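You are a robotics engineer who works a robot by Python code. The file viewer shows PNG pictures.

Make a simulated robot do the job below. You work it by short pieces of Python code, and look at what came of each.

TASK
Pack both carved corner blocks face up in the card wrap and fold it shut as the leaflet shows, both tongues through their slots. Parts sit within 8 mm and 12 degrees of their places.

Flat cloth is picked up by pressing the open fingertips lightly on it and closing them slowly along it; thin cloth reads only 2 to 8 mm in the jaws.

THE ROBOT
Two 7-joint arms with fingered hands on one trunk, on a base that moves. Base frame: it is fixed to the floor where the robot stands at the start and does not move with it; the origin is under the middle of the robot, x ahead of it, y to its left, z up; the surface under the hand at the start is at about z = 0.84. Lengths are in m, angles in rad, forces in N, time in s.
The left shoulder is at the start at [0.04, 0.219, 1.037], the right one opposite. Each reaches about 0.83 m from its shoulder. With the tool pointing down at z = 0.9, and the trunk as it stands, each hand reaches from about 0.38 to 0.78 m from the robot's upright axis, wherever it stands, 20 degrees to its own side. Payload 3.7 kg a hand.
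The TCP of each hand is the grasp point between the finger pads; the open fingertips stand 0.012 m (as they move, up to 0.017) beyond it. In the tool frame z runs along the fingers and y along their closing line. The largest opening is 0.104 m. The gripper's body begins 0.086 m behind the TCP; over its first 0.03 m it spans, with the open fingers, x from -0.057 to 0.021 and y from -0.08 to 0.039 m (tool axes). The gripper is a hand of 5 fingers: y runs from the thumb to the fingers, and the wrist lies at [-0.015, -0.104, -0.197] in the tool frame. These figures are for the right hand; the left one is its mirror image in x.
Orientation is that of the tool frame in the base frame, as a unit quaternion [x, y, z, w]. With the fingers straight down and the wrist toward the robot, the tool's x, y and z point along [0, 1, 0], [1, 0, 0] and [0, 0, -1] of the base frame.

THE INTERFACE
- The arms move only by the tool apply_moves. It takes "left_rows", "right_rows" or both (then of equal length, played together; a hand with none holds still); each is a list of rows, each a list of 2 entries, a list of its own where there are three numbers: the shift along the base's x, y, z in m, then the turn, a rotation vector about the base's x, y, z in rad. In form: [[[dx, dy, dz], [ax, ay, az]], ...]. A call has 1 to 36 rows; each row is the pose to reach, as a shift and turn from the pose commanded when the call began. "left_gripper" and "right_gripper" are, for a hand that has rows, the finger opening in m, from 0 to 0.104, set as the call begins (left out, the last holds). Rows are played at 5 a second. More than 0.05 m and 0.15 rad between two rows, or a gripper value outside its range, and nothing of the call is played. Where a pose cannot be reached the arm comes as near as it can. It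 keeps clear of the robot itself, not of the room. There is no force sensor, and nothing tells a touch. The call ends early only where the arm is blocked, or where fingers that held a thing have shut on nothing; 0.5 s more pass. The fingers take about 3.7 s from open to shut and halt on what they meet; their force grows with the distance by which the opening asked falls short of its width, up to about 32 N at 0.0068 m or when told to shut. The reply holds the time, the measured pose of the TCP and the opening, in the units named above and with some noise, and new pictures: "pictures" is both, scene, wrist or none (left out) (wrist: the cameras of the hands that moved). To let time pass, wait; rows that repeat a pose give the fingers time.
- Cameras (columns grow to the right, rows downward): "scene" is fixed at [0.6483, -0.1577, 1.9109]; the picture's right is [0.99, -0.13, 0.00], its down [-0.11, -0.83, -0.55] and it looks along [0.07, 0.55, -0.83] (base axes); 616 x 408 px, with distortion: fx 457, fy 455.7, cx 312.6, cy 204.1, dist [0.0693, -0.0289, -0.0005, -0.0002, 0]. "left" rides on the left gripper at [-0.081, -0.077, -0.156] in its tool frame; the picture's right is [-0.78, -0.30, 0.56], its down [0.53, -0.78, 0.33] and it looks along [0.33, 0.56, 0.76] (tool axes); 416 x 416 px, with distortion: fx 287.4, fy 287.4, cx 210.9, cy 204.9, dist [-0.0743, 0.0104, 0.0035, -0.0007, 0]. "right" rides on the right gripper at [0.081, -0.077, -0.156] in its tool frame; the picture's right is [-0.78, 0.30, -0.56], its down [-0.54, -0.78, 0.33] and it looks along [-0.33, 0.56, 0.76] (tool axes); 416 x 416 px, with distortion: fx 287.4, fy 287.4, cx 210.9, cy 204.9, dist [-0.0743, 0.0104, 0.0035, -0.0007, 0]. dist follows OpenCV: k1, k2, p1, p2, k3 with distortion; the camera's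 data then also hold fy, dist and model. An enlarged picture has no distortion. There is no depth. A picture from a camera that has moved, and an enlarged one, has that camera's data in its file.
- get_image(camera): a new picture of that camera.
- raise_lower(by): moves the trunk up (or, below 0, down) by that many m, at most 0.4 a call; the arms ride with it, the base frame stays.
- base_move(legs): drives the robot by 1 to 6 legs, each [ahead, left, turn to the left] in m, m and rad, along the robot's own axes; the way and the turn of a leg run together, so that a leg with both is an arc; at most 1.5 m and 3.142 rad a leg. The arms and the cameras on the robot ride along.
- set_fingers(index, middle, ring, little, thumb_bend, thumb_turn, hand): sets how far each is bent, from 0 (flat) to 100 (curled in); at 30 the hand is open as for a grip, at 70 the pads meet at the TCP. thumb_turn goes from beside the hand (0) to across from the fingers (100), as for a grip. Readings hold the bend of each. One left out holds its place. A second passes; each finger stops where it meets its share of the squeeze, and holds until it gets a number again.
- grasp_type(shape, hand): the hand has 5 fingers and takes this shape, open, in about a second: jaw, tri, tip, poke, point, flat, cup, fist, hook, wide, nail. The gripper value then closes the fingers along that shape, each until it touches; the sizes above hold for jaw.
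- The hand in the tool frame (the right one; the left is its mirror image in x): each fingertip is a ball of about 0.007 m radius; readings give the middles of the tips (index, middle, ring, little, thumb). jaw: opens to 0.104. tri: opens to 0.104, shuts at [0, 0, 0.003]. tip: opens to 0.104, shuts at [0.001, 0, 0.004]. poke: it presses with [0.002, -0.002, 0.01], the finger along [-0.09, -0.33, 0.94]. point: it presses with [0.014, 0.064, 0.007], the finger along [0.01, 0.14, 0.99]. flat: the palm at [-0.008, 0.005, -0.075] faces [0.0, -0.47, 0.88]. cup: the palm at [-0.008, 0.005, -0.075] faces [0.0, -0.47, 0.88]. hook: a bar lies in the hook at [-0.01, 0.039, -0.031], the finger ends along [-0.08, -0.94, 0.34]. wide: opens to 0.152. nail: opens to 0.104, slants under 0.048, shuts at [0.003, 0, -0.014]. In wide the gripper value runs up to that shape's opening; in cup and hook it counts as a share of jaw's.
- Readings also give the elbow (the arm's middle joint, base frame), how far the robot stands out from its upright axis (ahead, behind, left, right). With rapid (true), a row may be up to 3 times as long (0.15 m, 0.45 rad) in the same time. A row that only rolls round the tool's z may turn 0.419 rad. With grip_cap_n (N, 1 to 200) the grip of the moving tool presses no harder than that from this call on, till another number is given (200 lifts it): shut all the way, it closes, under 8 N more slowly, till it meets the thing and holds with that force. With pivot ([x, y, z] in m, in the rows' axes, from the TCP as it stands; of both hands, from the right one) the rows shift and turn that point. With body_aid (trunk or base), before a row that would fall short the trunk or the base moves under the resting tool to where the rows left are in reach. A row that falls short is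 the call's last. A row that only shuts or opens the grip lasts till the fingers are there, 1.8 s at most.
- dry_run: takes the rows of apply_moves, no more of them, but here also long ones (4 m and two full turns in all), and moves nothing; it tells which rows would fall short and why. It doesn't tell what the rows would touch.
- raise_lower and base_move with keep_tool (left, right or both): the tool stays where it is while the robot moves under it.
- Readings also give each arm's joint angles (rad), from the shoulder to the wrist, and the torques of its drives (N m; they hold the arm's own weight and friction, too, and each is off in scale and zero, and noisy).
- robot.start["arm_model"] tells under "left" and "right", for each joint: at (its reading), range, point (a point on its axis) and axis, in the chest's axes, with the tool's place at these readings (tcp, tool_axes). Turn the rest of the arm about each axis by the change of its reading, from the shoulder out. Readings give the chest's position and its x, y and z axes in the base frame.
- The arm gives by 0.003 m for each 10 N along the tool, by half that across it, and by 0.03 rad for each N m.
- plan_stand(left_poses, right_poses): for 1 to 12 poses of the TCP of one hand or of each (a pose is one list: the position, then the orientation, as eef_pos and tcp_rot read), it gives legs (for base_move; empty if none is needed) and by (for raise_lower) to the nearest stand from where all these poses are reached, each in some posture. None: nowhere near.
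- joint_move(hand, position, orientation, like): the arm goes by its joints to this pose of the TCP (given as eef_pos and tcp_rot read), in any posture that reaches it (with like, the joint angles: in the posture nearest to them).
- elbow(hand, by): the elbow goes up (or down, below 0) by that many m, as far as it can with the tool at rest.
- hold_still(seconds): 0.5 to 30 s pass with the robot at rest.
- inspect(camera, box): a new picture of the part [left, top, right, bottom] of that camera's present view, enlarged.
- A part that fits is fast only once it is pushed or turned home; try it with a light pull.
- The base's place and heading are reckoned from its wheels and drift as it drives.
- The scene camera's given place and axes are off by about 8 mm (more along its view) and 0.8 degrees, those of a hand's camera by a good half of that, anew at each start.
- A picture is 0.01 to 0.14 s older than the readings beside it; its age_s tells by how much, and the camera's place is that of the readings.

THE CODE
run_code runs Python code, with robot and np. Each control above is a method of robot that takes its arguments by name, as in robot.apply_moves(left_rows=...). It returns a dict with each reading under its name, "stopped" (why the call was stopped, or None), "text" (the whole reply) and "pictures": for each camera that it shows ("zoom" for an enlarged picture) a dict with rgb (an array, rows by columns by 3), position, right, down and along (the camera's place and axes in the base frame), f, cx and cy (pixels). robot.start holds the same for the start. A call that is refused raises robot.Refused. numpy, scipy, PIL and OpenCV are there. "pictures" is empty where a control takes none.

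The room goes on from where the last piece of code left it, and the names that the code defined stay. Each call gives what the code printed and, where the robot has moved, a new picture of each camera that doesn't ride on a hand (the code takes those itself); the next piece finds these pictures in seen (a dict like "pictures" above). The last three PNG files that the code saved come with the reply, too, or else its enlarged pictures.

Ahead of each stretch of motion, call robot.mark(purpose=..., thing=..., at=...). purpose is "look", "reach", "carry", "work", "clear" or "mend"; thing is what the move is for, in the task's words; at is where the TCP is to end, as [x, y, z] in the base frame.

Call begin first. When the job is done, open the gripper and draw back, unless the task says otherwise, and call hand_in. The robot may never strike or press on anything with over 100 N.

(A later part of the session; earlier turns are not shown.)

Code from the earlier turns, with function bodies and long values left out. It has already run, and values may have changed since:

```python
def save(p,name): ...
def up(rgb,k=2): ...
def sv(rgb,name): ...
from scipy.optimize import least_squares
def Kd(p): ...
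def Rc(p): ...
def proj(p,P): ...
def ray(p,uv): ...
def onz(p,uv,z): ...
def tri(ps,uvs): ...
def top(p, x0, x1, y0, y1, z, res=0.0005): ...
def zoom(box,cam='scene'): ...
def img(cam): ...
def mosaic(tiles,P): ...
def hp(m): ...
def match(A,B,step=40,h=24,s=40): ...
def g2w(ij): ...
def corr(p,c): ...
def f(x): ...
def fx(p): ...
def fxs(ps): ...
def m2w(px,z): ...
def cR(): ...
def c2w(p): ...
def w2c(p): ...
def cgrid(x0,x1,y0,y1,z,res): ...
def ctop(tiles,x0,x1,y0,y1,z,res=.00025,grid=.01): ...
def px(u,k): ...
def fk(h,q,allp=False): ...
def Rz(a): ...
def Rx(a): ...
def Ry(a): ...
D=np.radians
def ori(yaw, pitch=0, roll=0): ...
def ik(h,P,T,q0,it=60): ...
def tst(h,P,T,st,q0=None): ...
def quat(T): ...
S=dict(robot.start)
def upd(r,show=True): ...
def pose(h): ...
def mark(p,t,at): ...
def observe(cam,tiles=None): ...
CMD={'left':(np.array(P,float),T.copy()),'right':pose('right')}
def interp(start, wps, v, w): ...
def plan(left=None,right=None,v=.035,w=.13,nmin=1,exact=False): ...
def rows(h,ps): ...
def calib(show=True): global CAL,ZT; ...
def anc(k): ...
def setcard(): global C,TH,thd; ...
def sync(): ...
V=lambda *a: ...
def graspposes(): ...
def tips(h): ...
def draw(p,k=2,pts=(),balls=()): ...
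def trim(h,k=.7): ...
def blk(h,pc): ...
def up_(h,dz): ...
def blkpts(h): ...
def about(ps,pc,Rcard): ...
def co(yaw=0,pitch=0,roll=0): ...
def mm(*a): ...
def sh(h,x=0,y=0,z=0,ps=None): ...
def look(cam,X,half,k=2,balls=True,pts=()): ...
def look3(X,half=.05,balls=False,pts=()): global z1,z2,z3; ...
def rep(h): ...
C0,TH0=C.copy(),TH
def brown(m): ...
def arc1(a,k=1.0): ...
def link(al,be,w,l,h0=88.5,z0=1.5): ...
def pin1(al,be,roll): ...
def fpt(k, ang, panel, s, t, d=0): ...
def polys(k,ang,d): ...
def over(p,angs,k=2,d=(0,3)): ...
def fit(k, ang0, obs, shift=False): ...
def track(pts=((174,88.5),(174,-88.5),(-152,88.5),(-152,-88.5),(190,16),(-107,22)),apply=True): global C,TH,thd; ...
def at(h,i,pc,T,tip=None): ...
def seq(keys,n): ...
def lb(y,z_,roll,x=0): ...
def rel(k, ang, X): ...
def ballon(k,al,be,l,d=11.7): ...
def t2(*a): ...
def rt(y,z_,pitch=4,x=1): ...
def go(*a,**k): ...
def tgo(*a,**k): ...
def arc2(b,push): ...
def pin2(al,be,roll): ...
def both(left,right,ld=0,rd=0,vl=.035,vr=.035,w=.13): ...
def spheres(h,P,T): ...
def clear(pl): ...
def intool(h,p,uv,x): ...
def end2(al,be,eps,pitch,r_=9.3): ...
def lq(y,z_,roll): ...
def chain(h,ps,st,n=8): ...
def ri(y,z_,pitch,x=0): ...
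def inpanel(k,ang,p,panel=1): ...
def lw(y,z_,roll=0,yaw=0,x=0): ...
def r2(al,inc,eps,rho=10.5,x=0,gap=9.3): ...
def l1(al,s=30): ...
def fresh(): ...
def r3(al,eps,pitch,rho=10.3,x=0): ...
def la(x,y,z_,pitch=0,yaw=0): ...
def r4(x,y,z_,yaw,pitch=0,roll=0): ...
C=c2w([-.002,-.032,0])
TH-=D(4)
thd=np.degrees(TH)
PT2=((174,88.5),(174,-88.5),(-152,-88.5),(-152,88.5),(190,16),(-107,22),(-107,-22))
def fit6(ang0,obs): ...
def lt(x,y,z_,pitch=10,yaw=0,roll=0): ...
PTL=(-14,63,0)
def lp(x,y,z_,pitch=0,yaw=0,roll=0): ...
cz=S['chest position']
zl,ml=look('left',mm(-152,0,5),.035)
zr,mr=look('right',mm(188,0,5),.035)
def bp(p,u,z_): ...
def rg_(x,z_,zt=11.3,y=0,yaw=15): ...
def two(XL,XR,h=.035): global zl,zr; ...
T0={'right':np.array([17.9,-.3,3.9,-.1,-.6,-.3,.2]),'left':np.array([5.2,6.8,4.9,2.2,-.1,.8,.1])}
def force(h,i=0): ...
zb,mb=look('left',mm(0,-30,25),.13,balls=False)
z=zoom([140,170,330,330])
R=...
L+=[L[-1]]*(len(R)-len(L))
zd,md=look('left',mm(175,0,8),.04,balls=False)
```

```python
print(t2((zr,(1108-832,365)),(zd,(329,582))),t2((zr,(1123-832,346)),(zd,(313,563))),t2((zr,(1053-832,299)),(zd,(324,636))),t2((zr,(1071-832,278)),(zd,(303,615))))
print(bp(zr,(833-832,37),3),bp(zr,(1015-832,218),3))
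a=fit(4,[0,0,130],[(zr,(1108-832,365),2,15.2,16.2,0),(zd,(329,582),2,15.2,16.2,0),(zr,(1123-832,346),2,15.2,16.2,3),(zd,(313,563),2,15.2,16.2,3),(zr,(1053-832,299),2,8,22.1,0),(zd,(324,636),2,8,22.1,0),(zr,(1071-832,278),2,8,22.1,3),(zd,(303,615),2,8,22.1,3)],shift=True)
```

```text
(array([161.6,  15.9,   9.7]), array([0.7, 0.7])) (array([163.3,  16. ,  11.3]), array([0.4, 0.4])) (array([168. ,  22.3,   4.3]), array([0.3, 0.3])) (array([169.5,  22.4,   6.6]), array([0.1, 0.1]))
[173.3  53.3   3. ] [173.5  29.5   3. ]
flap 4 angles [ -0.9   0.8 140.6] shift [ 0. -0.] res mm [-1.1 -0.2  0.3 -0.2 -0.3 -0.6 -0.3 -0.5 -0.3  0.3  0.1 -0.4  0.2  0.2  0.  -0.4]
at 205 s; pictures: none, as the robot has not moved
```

```python
R=[rg_(167.3,15.3,11.8),rg_(177,19,15,-2),rg_(188,17,16,-10),rg_(190,14,16,-26),rg_(186,10.5,14,-37),rg_(180,8.8,11.8,-37),rg_(175.5,8.8,11.2,-37)]
def arc3(al,de,y=0):
    pt=8-13*al/60; o=Rz(D(pt-8))[:2,:2]@V(-4.7,7.8)
    return lt(-47.3-(104.7-de)*np.cos(D(al))+o[0],y,1.5+(104.7-de)*np.sin(D(al))+o[1],pt,-15)
L=[arc3(0,3),arc3(0,6.5),arc3(3,6.5)]+[arc3(a_,6.5) for a_ in (8,15,23,31,39,47,54,59)]+[arc3(61,1),arc3(62,-7)]
clear(dict(left=L,right=[R[-1]]*len(L)))
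print(chain('left',L[::3],(cz[0],cz[1],0,cz[2])))
mark('reach','edge of flap 4',R[-1][0])
tgo(right=R,exact=True)
fresh(); rep('right'); force('right'); force('left',4)
two((-152,0,5),(175,-20,5),.045)
zd,md=look('left',mm(175,-15,8),.05,balls=False); sv(md,'b.png')
```

```text
hand-hand gap mm [123, 119, 116, 111, 103, 93, 83, 71, 59, 47, 39, 38, 40]
['e0 q4=2.37 min(q4)0.14 el[0.12 0.8  1.06]', 'e0 q4=2.37 min(q4)0.14 el[0.13 0.8  1.05]', 'e0 q4=2.36 min(q4)0.16 el[0.16 0.79 1.04]', 'e0 q4=2.25 min(q4)0.26 el[0.21 0.76 1.03]', 'e0 q4=2.22 min(q4)0.29 el[0.23 0.75 1.03]']
left off cmd [ 2.5 -0.4 -0.7] [ 1.5  0.  -1.6] tips [[-97.1, -14.6, 15.2], [-155.4, 1.3, 8.3]] w 0.0459 [ 5.2  7.4  4.4  2.4 -0.1  0.6  0. ]
right off cmd [ 2.4 -1.1  1.1] [0.5 0.3 0.8] tips [[179.0, -36.7, 9.9], [118.1, -52.4, 12.3]] w 0.0466 [15.  -2.8  4.7  1.6  0.  -0.1  0.1]
right tool [[0.7, 32.1, -14.3], [1.2, -30.8, -15.3]] card [[179.0, -36.7, 9.9], [118.1, -52.4, 12.3]] [59.0, 93.0, 95.0, 96.0, 40.0, 100.0] 0.0466 [15.02 -2.8   4.74  1.56  0.03 -0.12  0.11]
right force on things (card axes) [-4.9 -1.4  0.6] res [-1.8 -0.7  0.8  0.1 -0.2  0.1 -0. ]
left force on things (card axes) [-1.2  0.4  0.2] res [ 0.3  0.3 -0.4  0.2 -0.1  0.  -0.1]
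at 207 s; pictures: scene, a.png, b.png
```

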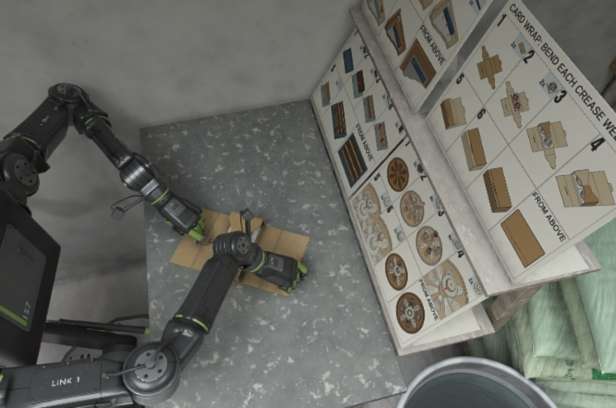

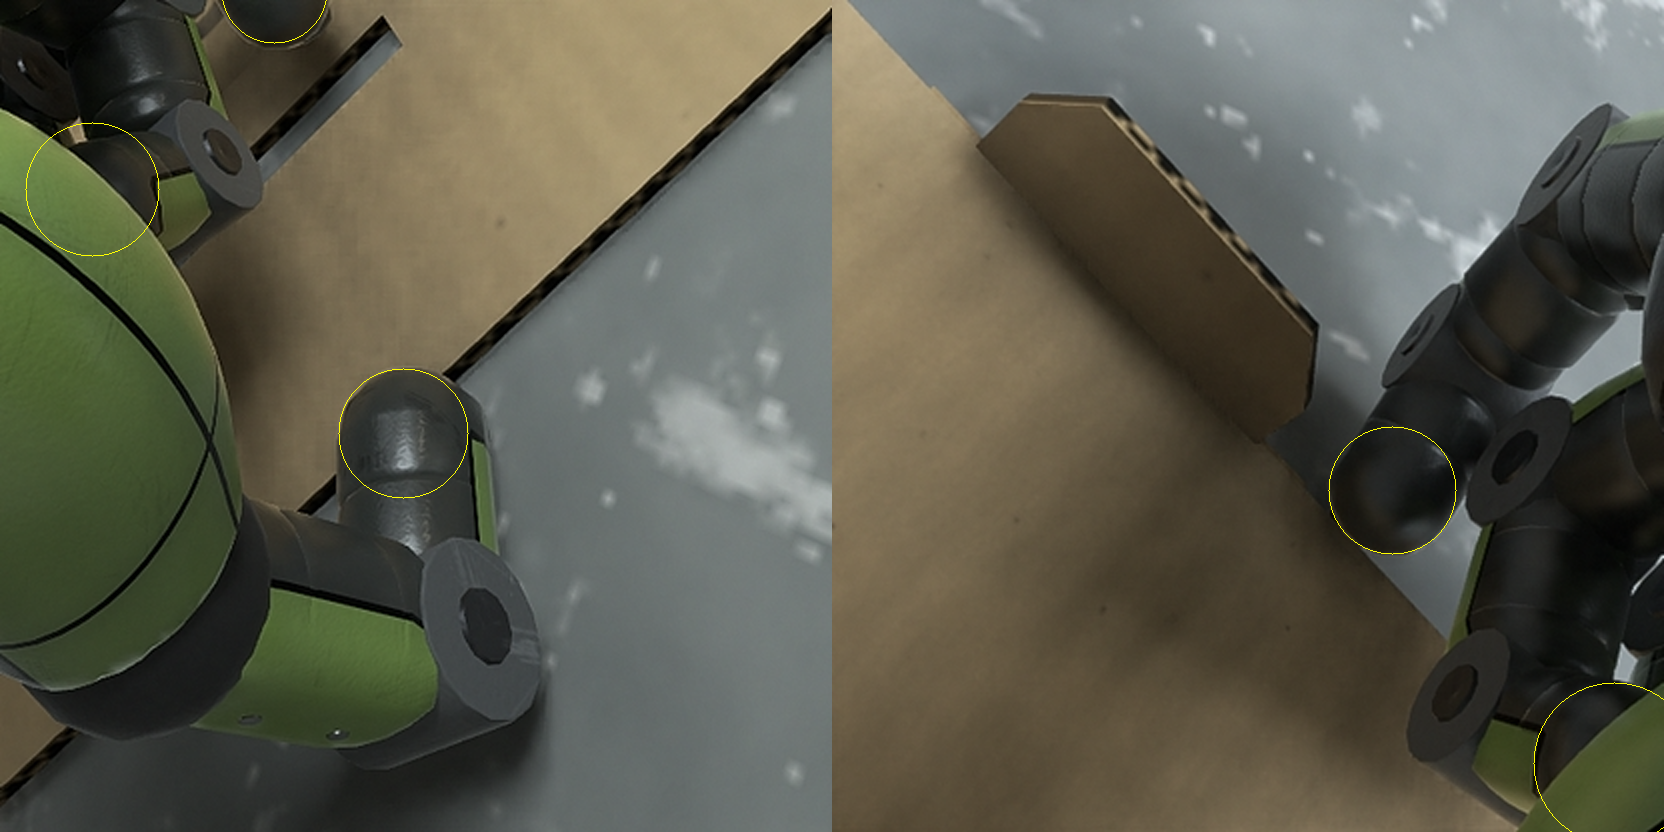

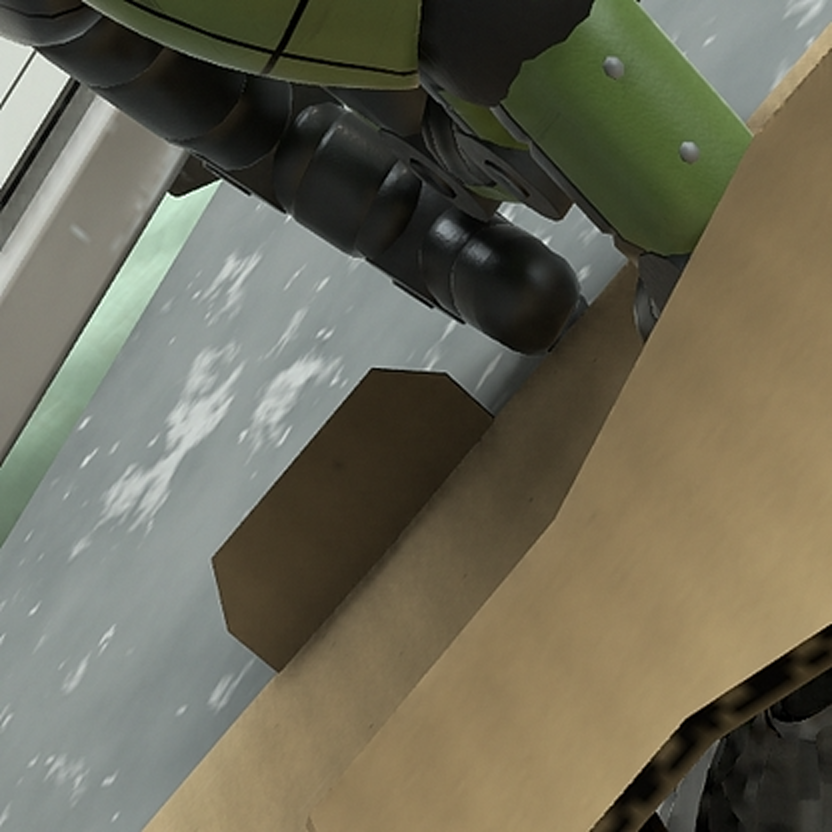

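```python
track(PT2[:4])
a=fit(4,[0,0,70],[(zr,(1104-832,110),2,15.2,16.2,0),(zd,(213,559),2,15.2,16.2,0),(zr,(1312-832,339),2,15.2,-16.2,0),(zd,(372,369),2,15.2,-16.2,0),(zr,(1022-832,102),2,8,22.1,0),(zd,(228,631),2,8,22.1,0),(zr,(977-832,146),2,1,22.1,0),(zd,(281,673),2,1,22.1,0)],shift=True)
print(t2((zr,(1104-832,110)),(zd,(213,559))),t2((zr,(977-832,146)),(zd,(281,673))))
print(bp(zr,(1446-832,640),3),bp(zr,(848-832,1),3),bp(zl,(830,9),3),bp(zl,(445,372),3),bp(zl,(300,509),3))
sv(md,'b.png')
```

```text
moves [[3.2, -1.2], [2.0, -1.2], [2.0, 0.8]]
card moved [ 2.6 -0.1] mm -0.36 deg; n 3
flap 4 angles [-4.7  7.1 70.3] shift [-0.   0.8] res mm [-1.  -0.6  0.3 -0.7 -0.7 -0.5  0.6 -0.8 -1.   0.1  0.8 -0.5 -0.4 -0.5 -0.3 -1. ]
(array([177.2,  16.8,  15.9]), array([1., 1.])) (array([173.5,  22.9,   1.4]), array([0.7, 0.7]))
[173.1 -53.5   3. ] [173.1  42.    3. ] [-152.2  -63.7    3. ] [-152.5   -5.1    3. ] [-152.7   18.8    3. ]
at 207 s; pictures: b.png
```

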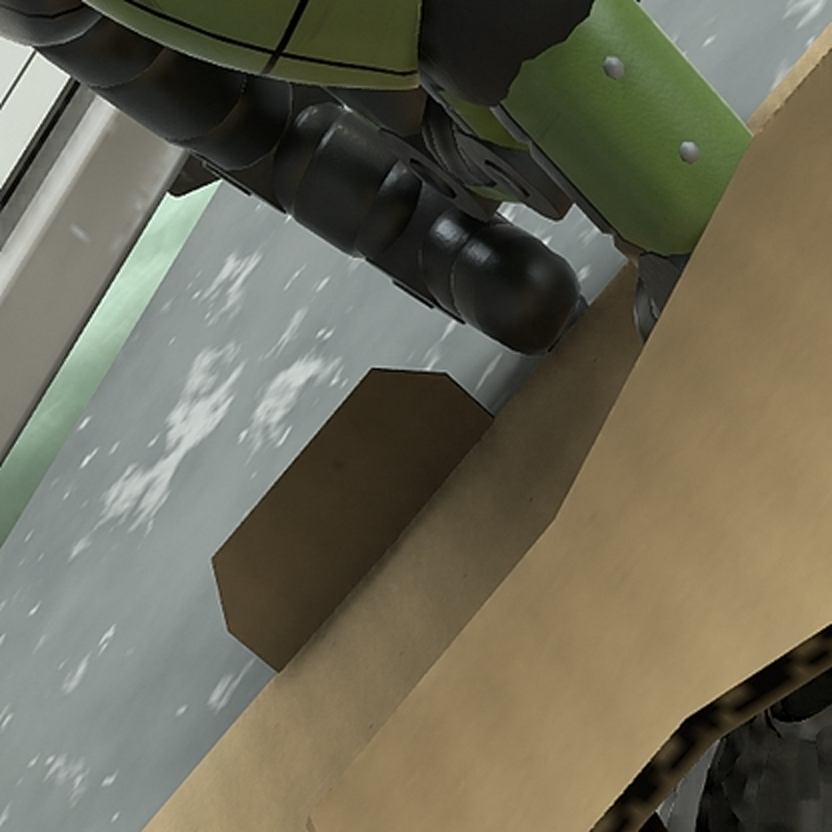

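```python
L=[arc3(0,1),arc3(0,6.5),arc3(2,7)]+[arc3(a_,7) for a_ in (7,15,23,31,39,47,54,59)]+[arc3(61,1),arc3(62,-7)]
mark('work','flap 3',L[-1][0])
tgo(left=L,exact=True)
fresh(); rep('left'); force('right')
l=img('left'); r=img('right'); sv(np.hstack([up(l['rgb'],2),up(r['rgb'],2)]),'a.png')
z=zoom([140,170,330,330]); sv(up(z['rgb'],2),'c.png')
```

```text
left off cmd [ 1.2  0.2 -1.5] [ 1.3  0.2 -1.8] tips [[-43.1, -14.2, 100.1], [-101.0, 1.1, 107.5]] w 0.0459 [ 9.4  3.7  5.7  0.9 -0.1  0.6  0.1]
right off cmd [0.1 0.1 2. ] [-1.   1.3 -0.3] tips [[171.3, -35.1, 10.5], [114.0, -50.8, 12.1]] w 0.0457 [15.3  0.   4.4  0.3 -0.5 -0.1  0.1]
left tool [[-0.2, 30.1, -13.6], [-0.2, -30.2, -15.3]] card [[-43.1, -14.2, 100.1], [-101.0, 1.1, 107.5]] [61.0, 93.0, 95.0, 96.0, 40.0, 100.0] 0.0459 [ 9.36  3.71  5.71  0.89 -0.06  0.64  0.1 ]
right force on things (card axes) [-0.3 -0.6 -1.2] res [-1.7  0.1  0.9  0.4 -0.2  0.1 -0. ]
at 210 s; pictures: scene, a.png, c.png
```

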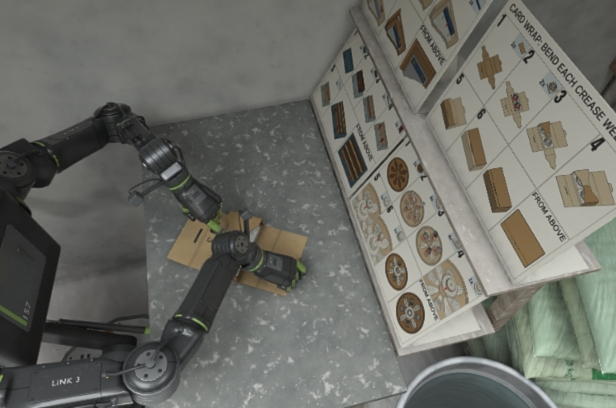

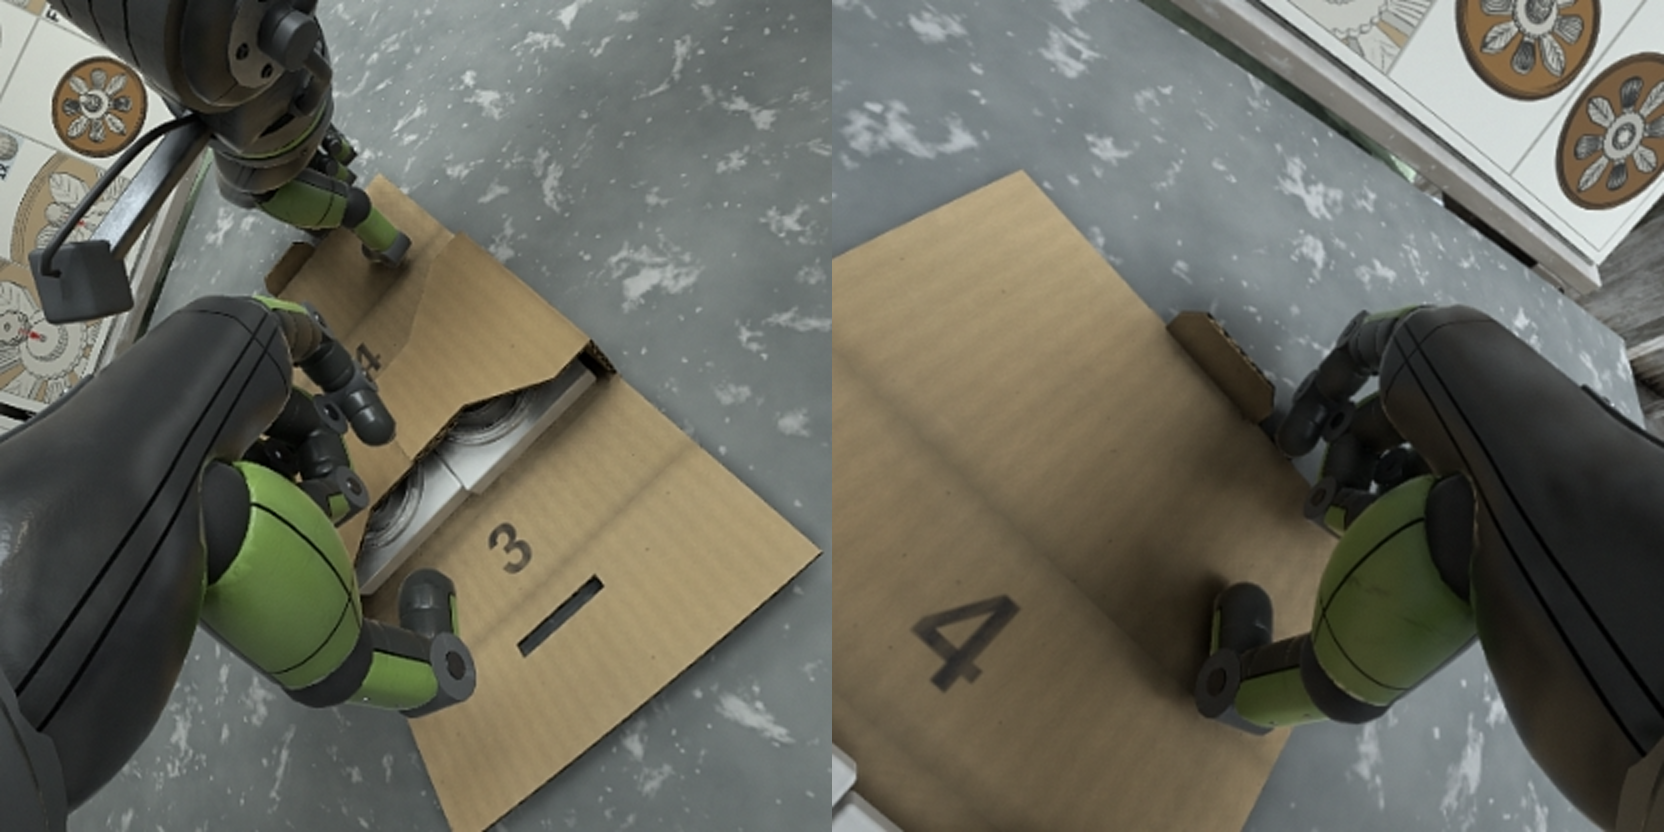

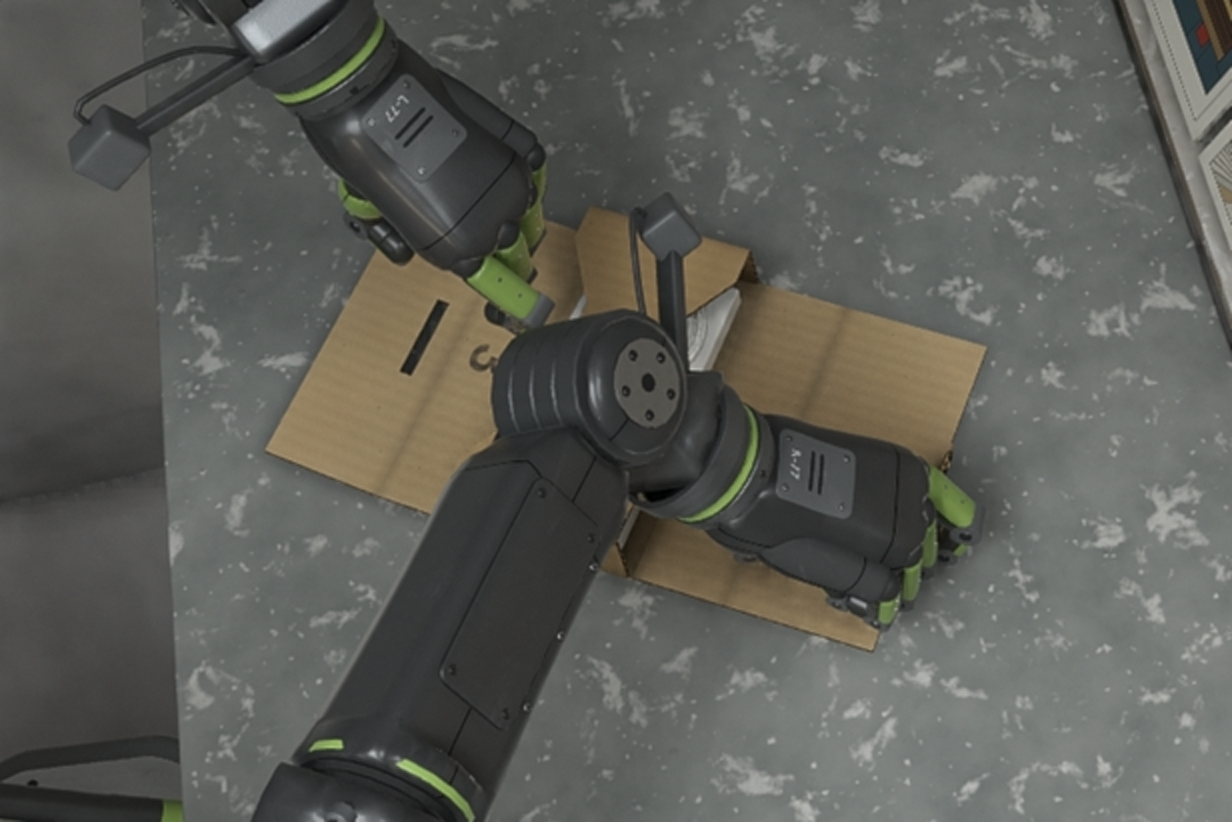

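```python
def setC(x):
    global C,TH,thd
    C=c2w([x[0]/1000,x[1]/1000,0]); TH+=D(x[2]); thd=np.degrees(TH); print('off start',np.round((C-C0)*1000,1),'thd',round(thd,1))
def fit3(ang0,obs,apply=False,reg=.01):
    ks=list(ang0); x0=np.concatenate([ang0[k] for k in ks]); ix=np.cumsum([0]+[len(ang0[k]) for k in ks])
    def f(x):
        R=Rz(D(x[-1])); e=[]
        for p,u,k,pa,s,t,d in obs:
            a=x[ix[ks.index(k)]:ix[ks.index(k)+1]] if k in ks else FIX[k]
            q=fx(p); X=c2w((R@fpt(k,a,pa,s,t,d)+V(x[-3],x[-2],0))/1000); e+=list((proj(q,X)[0]-px(u,2))*((X-q['position'])@q['along'])/q['f']*1000)
        return np.r_[e,(x[:-3]-x0)*reg,x[-3:]*.05]
    s=least_squares(f,np.r_[x0,np.zeros(3)]); A={k:np.round(s.x[ix[i]:ix[i+1]],1) for i,k in enumerate(ks)}; print(A,'base',np.round(s.x[-3:],1),'res',np.round(s.fun[:2*len(obs)],1))
    if apply: setC(s.x[-3:])
    return A
FIX={1:[90,90],2:[91,90.5,90],3:[0,0],4:[0,0,75]}
A=fit3({3:[10,0]},[(l,(821,550),3,1,60.5,-88.5,0),(z,(266,452),3,1,60.5,-88.5,0),(l,(597,575),3,1,12.5,-22.7,0),(l,(525,657),3,1,19.5,22.7,0),(l,(694,439),3,1,0,-88.5,0),
 (z,(986,346),4,1,78.2,88.5,0),(z,(873,650),4,1,78.2,-88.5,0),(r,(1023-832,169),4,1,78.2,88.5,0),(l,(379,175),4,1,78.2,-88.5,0),(l,(590,338),2,1,-1,-45.3,3),(z,(751,249),1,1,-1,45.3,3),(z,(589,208),1,1,-1,-45.3,3)],True)
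print(fpt(3,A[3],1,60.5,0,3))
sv(np.hstack([over(l,{**FIX,**A}),over(r,{4:FIX[4]})]),'a.png')
zr,mr=look('right',mm(175,-30,5),.03); zd,md=look('left',mm(175,-30,8),.04,balls=False); sv(np.hstack([md,mr]),'b.png'); fresh()
```

```text
{3: array([4.6, 9.4])} base [-5.2  0.9 -0.5] res [ 0.8 -0.6 -1.   0.  -0.2 -1.4  0.9 -0.3  0.5 -0.2  0.5  0.5 -0.2  0.7 -0.4 -0.5  0.  -2.2  0.5 -0.   0.1 -2.5  1.1 -4.2]
off start [12.8 18.4  0. ] thd -24.9
[-150.4234    0.       18.2256]
left off cmd [ 1.2  0.2 -1.6] [ 1.3  0.3 -1.8] tips [[-37.7, -15.4, 100.0], [-95.8, -0.6, 107.4]] w 0.0459 [ 9.4  3.7  5.7  0.9 -0.1  0.6  0.1]
right off cmd [-0.5  0.7  0.8] [-1.   1.3 -0.3] tips [[176.5, -34.2, 10.0], [119.3, -50.4, 11.5]] w 0.0457 [15.3  0.   4.4  0.3 -0.5 -0.1  0.1]
at 210 s; pictures: a.png, b.png
```

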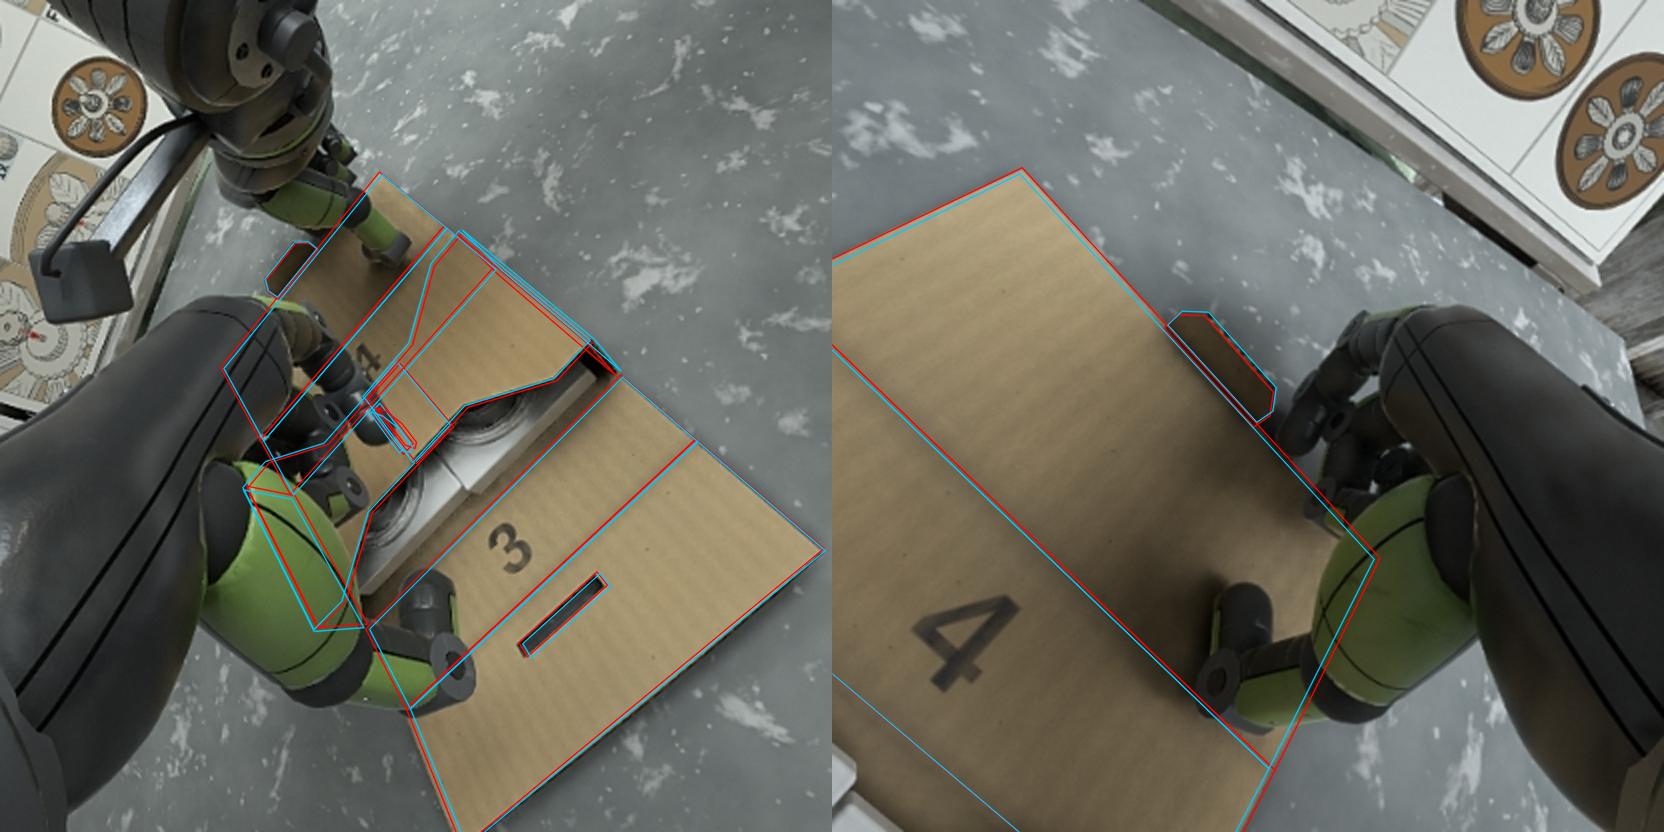

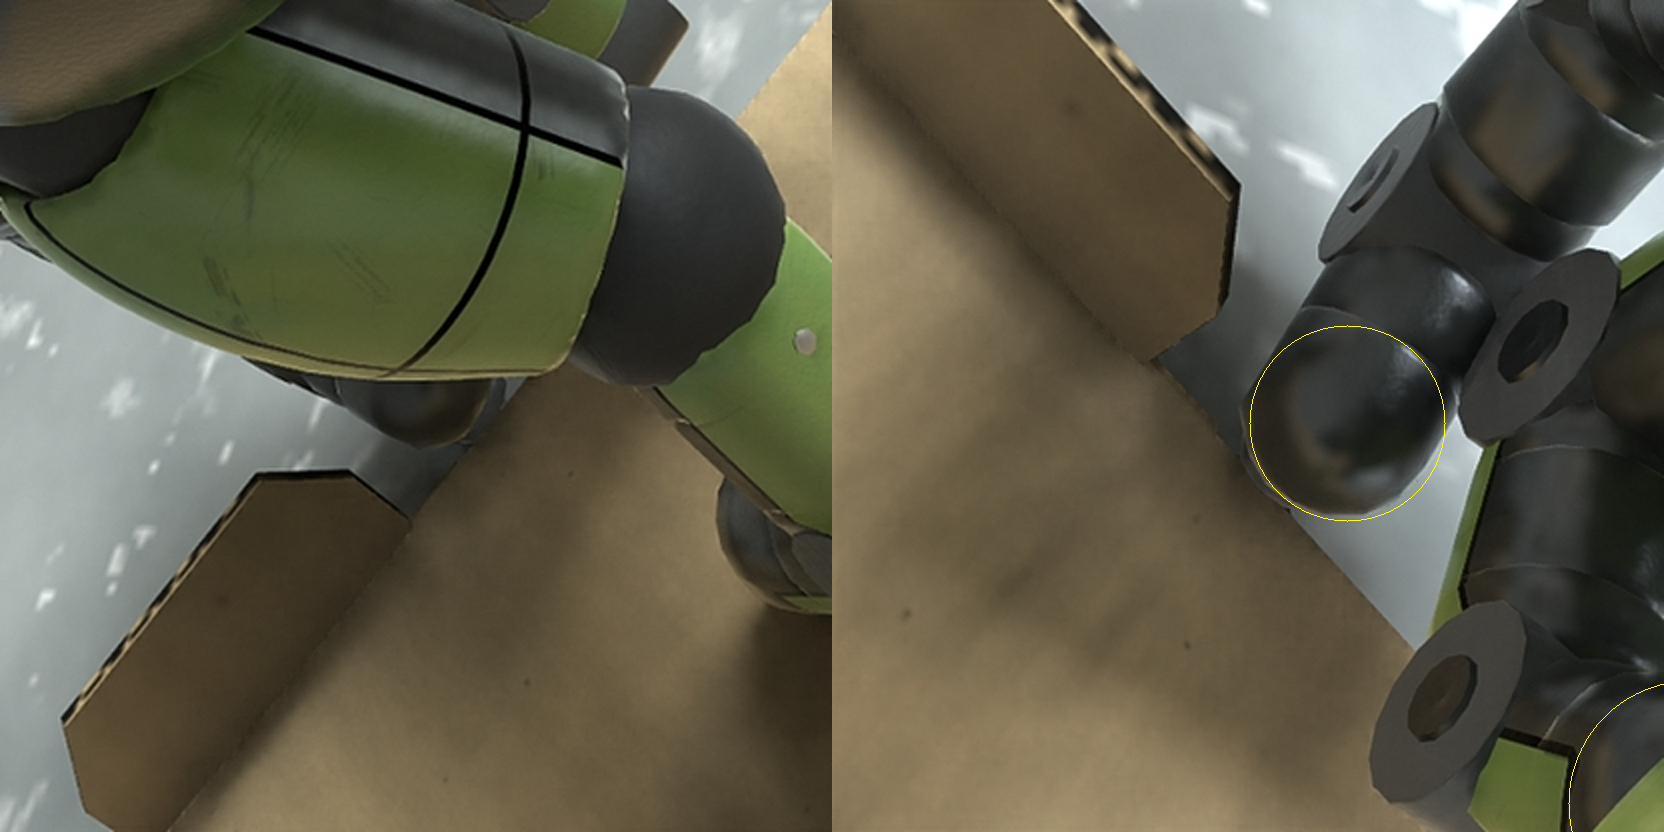

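```python
def lo(lean,yaw): return cR()@Ry(-D(lean))@cR().T@co(yaw,-8,0)
def lp(x,z_,lean=0,yaw=-30,y=36): return at('left',0,(x,y,z_),lo(lean,yaw),PTL)
print(np.round((lo(20,-30)@V(-.01,.14,.99))@cR(),2))
st=(cz[0],cz[1],0,S['chest position'][2]); print(st)
for yw in(-25,-35):
    ps=[lp(-100,85,3,-22,0),lp(-165,45,2,yw),lp(-163,10,2,yw),lp(-140,50,0,yw),lp(-105,80,0,yw),lp(-56,92,5,yw),lp(-42,65,20,yw),lp(-33,54,25,yw),lp(-60,38,15,yw)]
    print('  '+'\n  '.join(chain('left',ps,st)))
r=go(left=[lp(-100,85,3,-22,0),lp(-165,45,2,-30)],dry=True)
```

```text
[ 0.34 -0.01 -0.94]
(0.0386, 0.2808, 0, 1.1378)
  e0 q4=2.33 min(q4)0.19 el[0.12 0.81 1.1 ]
  e0 q4=2.31 min(q4)0.20 el[0.06 0.81 1.2 ]
  e0 q4=2.28 min(q4)0.23 el[0.07 0.81 1.18]
  e0 q4=2.25 min(q4)0.26 el[0.09 0.82 1.15]
  e0 q4=2.18 min(q4)0.33 el[0.12 0.81 1.11]
  e0 q4=2.11 min(q4)0.41 el[0.16 0.8  1.07]
  e0 q4=2.17 min(q4)0.35 el[0.12 0.81 1.09]
  e0 q4=2.15 min(q4)0.36 el[0.11 0.81 1.09]
  e0 q4=2.16 min(q4)0.35 el[0.11 0.81 1.09]
  e0 q4=2.33 min(q4)0.19 el[0.12 0.81 1.1 ]
  e0 q4=2.22 min(q4)0.29 el[0.07 0.81 1.18]
  e0 q4=2.19 min(q4)0.32 el[0.08 0.81 1.16]
  e0 q4=2.16 min(q4)0.35 el[0.1  0.81 1.13]
  e0 q4=2.09 min(q4)0.43 el[0.14 0.81 1.09]
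  e0 q4=2.01 min(q4)0.51 el[0.17 0.79 1.06]
  e0 q4=2.08 min(q4)0.44 el[0.13 0.81 1.08]
  e0 q4=2.07 min(q4)0.44 el[0.12 0.81 1.07]
  e0 q4=2.07 min(q4)0.44 el[0.13 0.81 1.08]
6 rows: every row is in reach
left fingertips at the last pose, as now bent (base frame): [[0.367, 0.574, 0.902], [0.357, 0.604, 0.938], [0.369, 0.615, 0.947], [0.378, 0.622, 0.954], [0.332, 0.623, 0.909]]
at 210 s; pictures: scene
```

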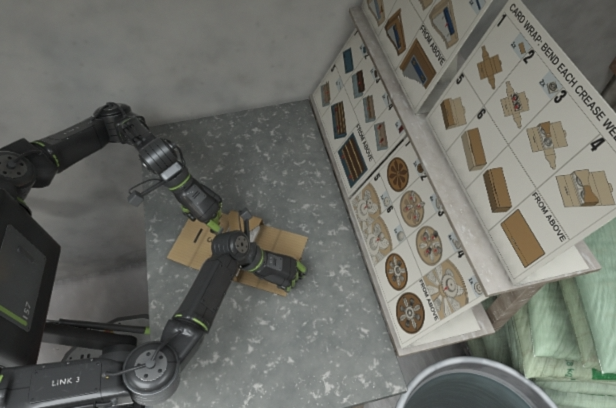

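```python
L=[lp(-100,85,3,-22,0),lp(-165,42,2,-30)]
mark('reach','flap 3',L[-1][0])
tgo(left=L,right=[rg_(179.5,7.8,11.2,-35.5)],v=.03,grip_cap_n=200)
upd(robot.grasp_type(shape='point',hand='left'),False)
fresh(); rep('left'); print(np.round(np.array(S['left_fingertips'])*1000,1))
zl,ml=look('left',mm(-152,36,25),.06); zr,mr=look('right',mm(175,-30,5),.03); sv(np.hstack([ml,mr]),'a.png')
l=img('left'); sv(over(l,{3:A[3]}),'b.png')
z=zoom([130,160,260,290]); sv(up(z['rgb'],2),'c.png')
```

```text
left off cmd [-0.  -0.6 -1.6] [ 0.1 -1.1 -1.5] tips [[-163.2, 33.6, 42.5], [-191.0, 45.2, 71.3]] w 0.0 [4.2 7.7 5.7 0.4 0.2 0.5 0.2]
right off cmd [ 0.5 -0.4  1.2] [-0.4  1.3 -0.6] tips [[179.9, -33.8, 8.3], [121.0, -50.6, 11.4]] w 0.046 [14.9 -0.9  4.3  0.6 -0.3 -0.2  0.2]
left tool [[-14.7, 65.0, -2.2], [-17.9, 32.2, -27.7]] card [[-163.2, 33.6, 42.5], [-191.0, 45.2, 71.3]] [27.0, 97.0, 97.0, 96.0, 100.0, 60.0] 0.0 [4.22 7.69 5.73 0.45 0.18 0.54 0.17]
[[-14.7  65.   -2.2]
 [  9.   -7.6 -51.7]
 [ 24.9  -9.7 -59. ]
 [ 35.4 -11.  -60.8]
 [-17.9  32.2 -27.7]]
at 214 s; pictures: scene, a.png, b.png, c.png
```

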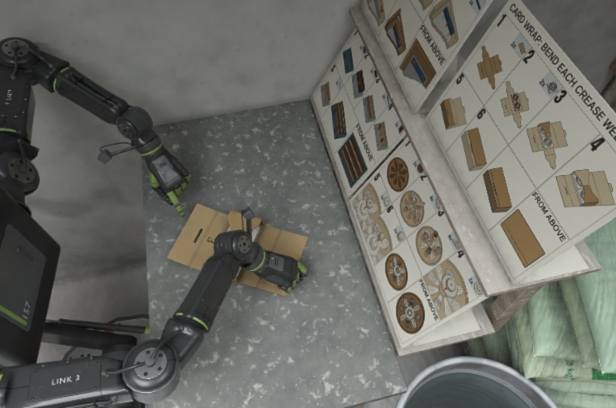

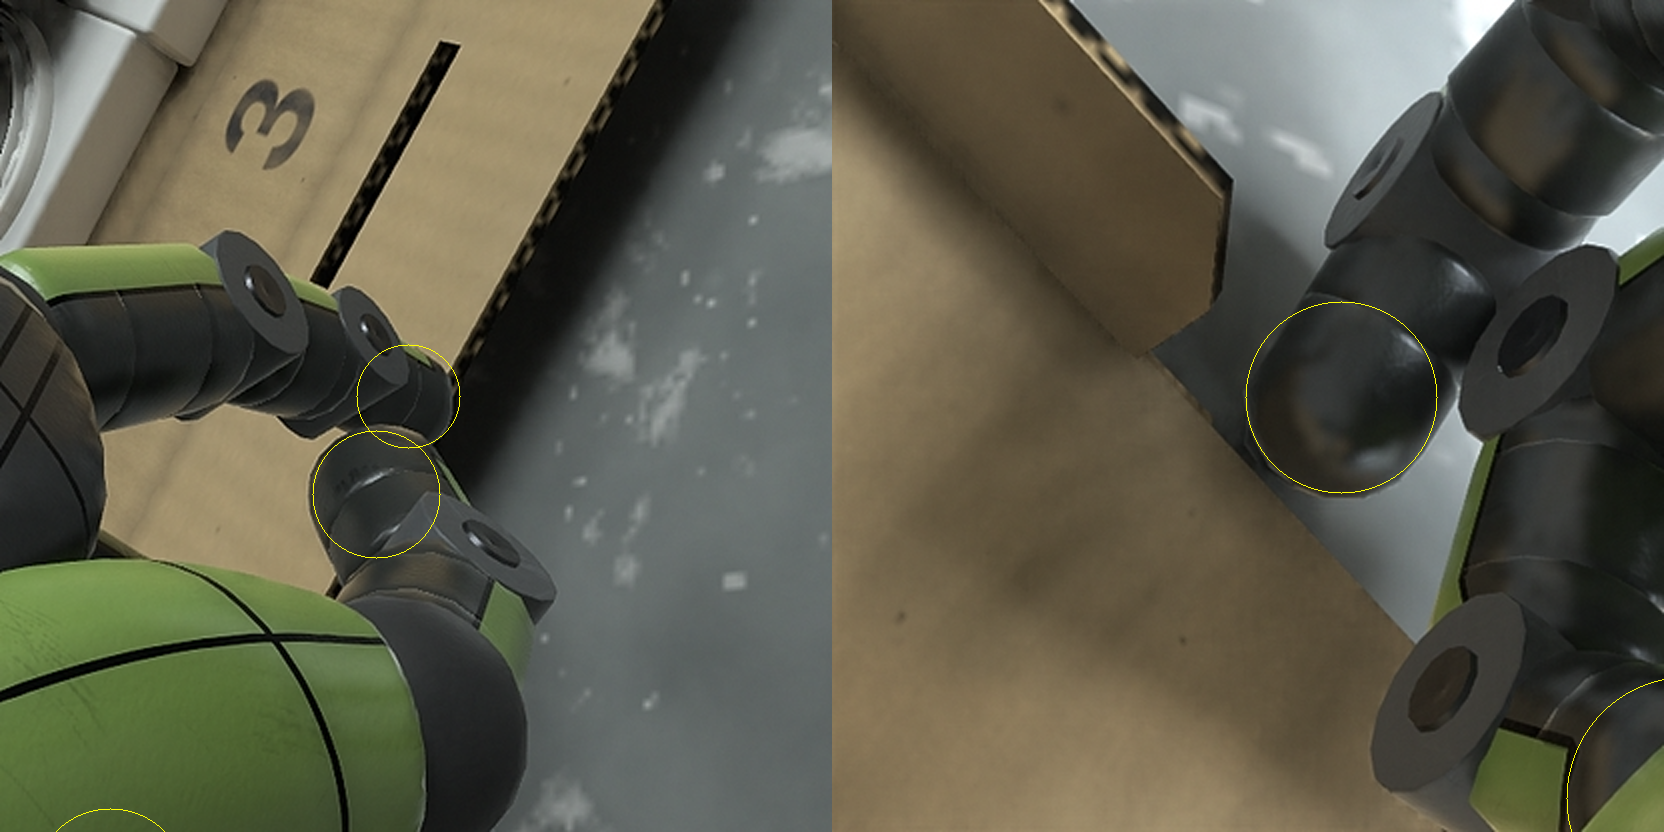

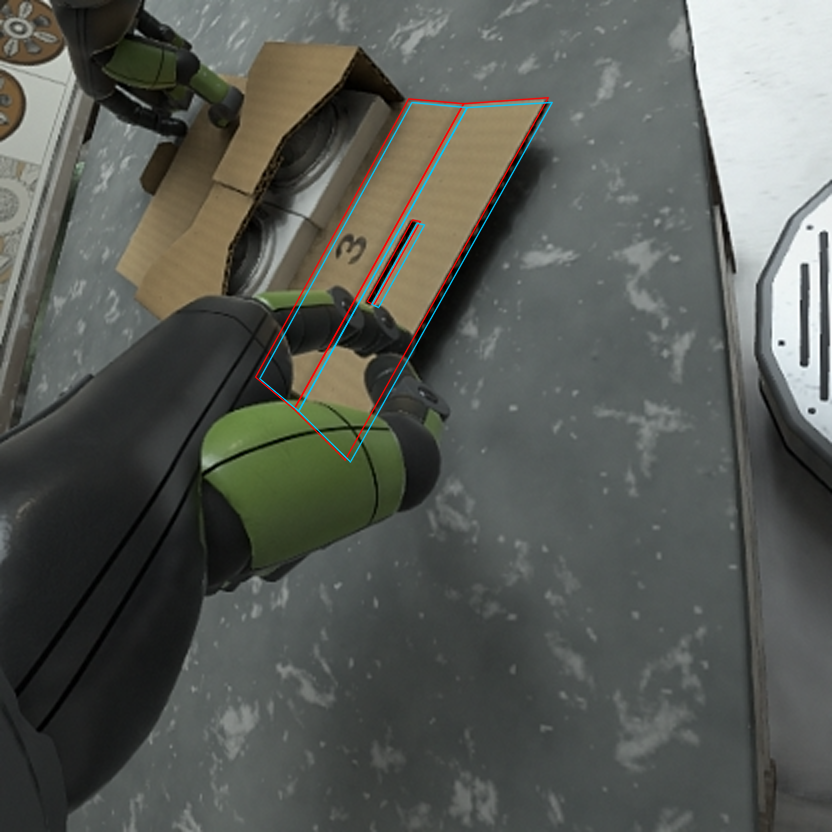

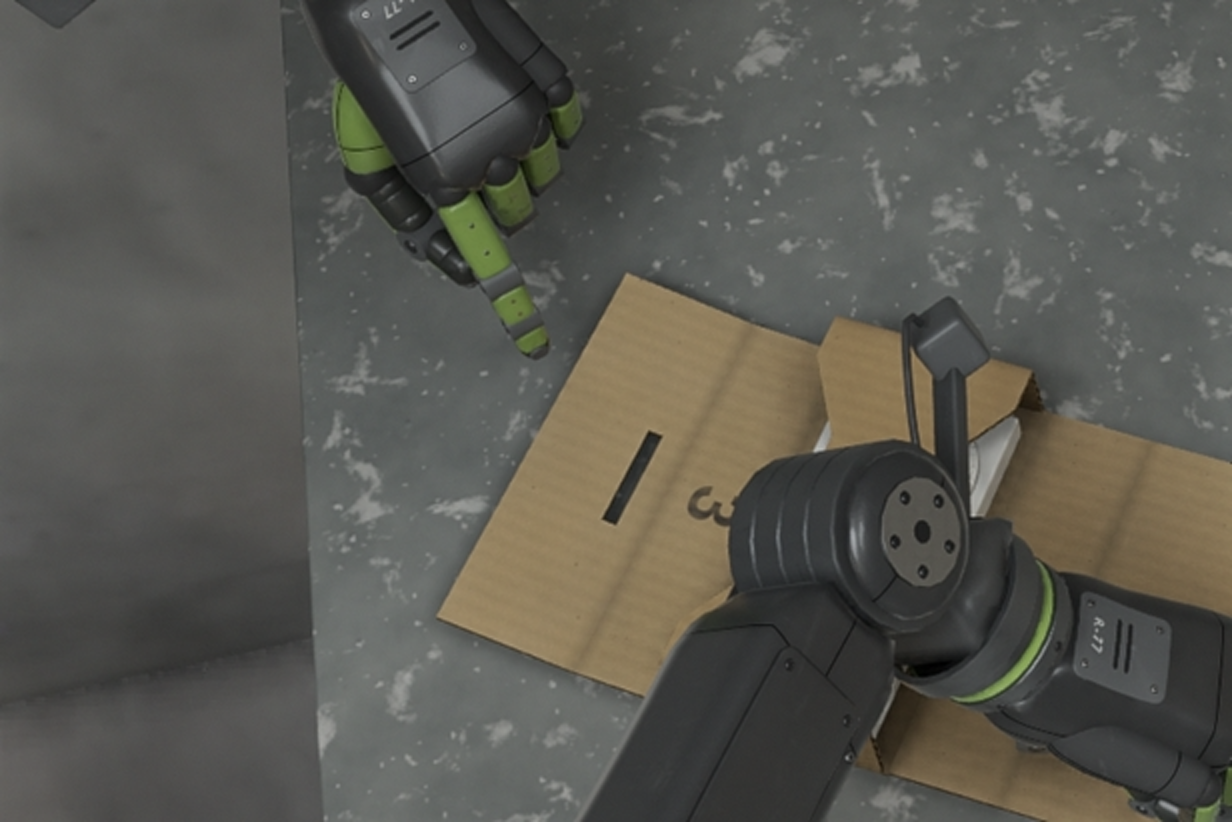

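```python
PTL=(-14.5,64.7,-2); T0['left']=np.array(S['left_joint torques'])
def e3(ph,de,lean=2): return lp(-47.3-(104.4-de)*np.cos(D(ph))-7.6,1.5+(104.4-de)*np.sin(D(ph))-7,lean)
L=[lp(-164,24,2),lp(-162,12,2),e3(9.5,2),e3(11,7),e3(16,8),e3(24,8),e3(33,8),e3(43,7),e3(53,7)]
mark('work','flap 3',lp(-33,54,25)[0])
tgo(left=L,exact=True)
fresh(); rep('left'); force('right')
l=img('left'); r=img('right'); sv(np.hstack([up(l['rgb'],2),up(r['rgb'],2)]),'a.png')
z=zoom([140,170,330,330]); sv(up(z['rgb'],2),'c.png')
```

```text
left off cmd [-0.5 -0.5 -1.9] [-0.5 -1.  -1.7] tips [[-115.1, 37.1, 69.0], [-144.1, 47.8, 99.0]] w 0.0 [5.6 6.7 6.6 0.3 0.1 1.3 0.2]
right off cmd [-0.2 -1.   0.2] [-0.7  0.1 -0.1] tips [[179.4, -34.8, 8.1], [120.5, -51.4, 11.1]] w 0.0473 [14.9 -2.   4.5  1.2 -0.2 -0.3  0.2]
left tool [[-13.3, 63.0, -0.1], [-18.1, 29.5, -26.8]] card [[-115.1, 37.1, 69.0], [-144.1, 47.8, 99.0]] [28.0, 100.0, 100.0, 100.0, 98.0, 87.0] 0.0 [5.62 6.72 6.59 0.3  0.14 1.28 0.22]
right force on things (card axes) [-2.5  0.2 -1. ] res [-1.8 -0.4  0.8  0.4 -0.2  0.1  0. ]
at 216 s; pictures: scene, a.png, c.png
```

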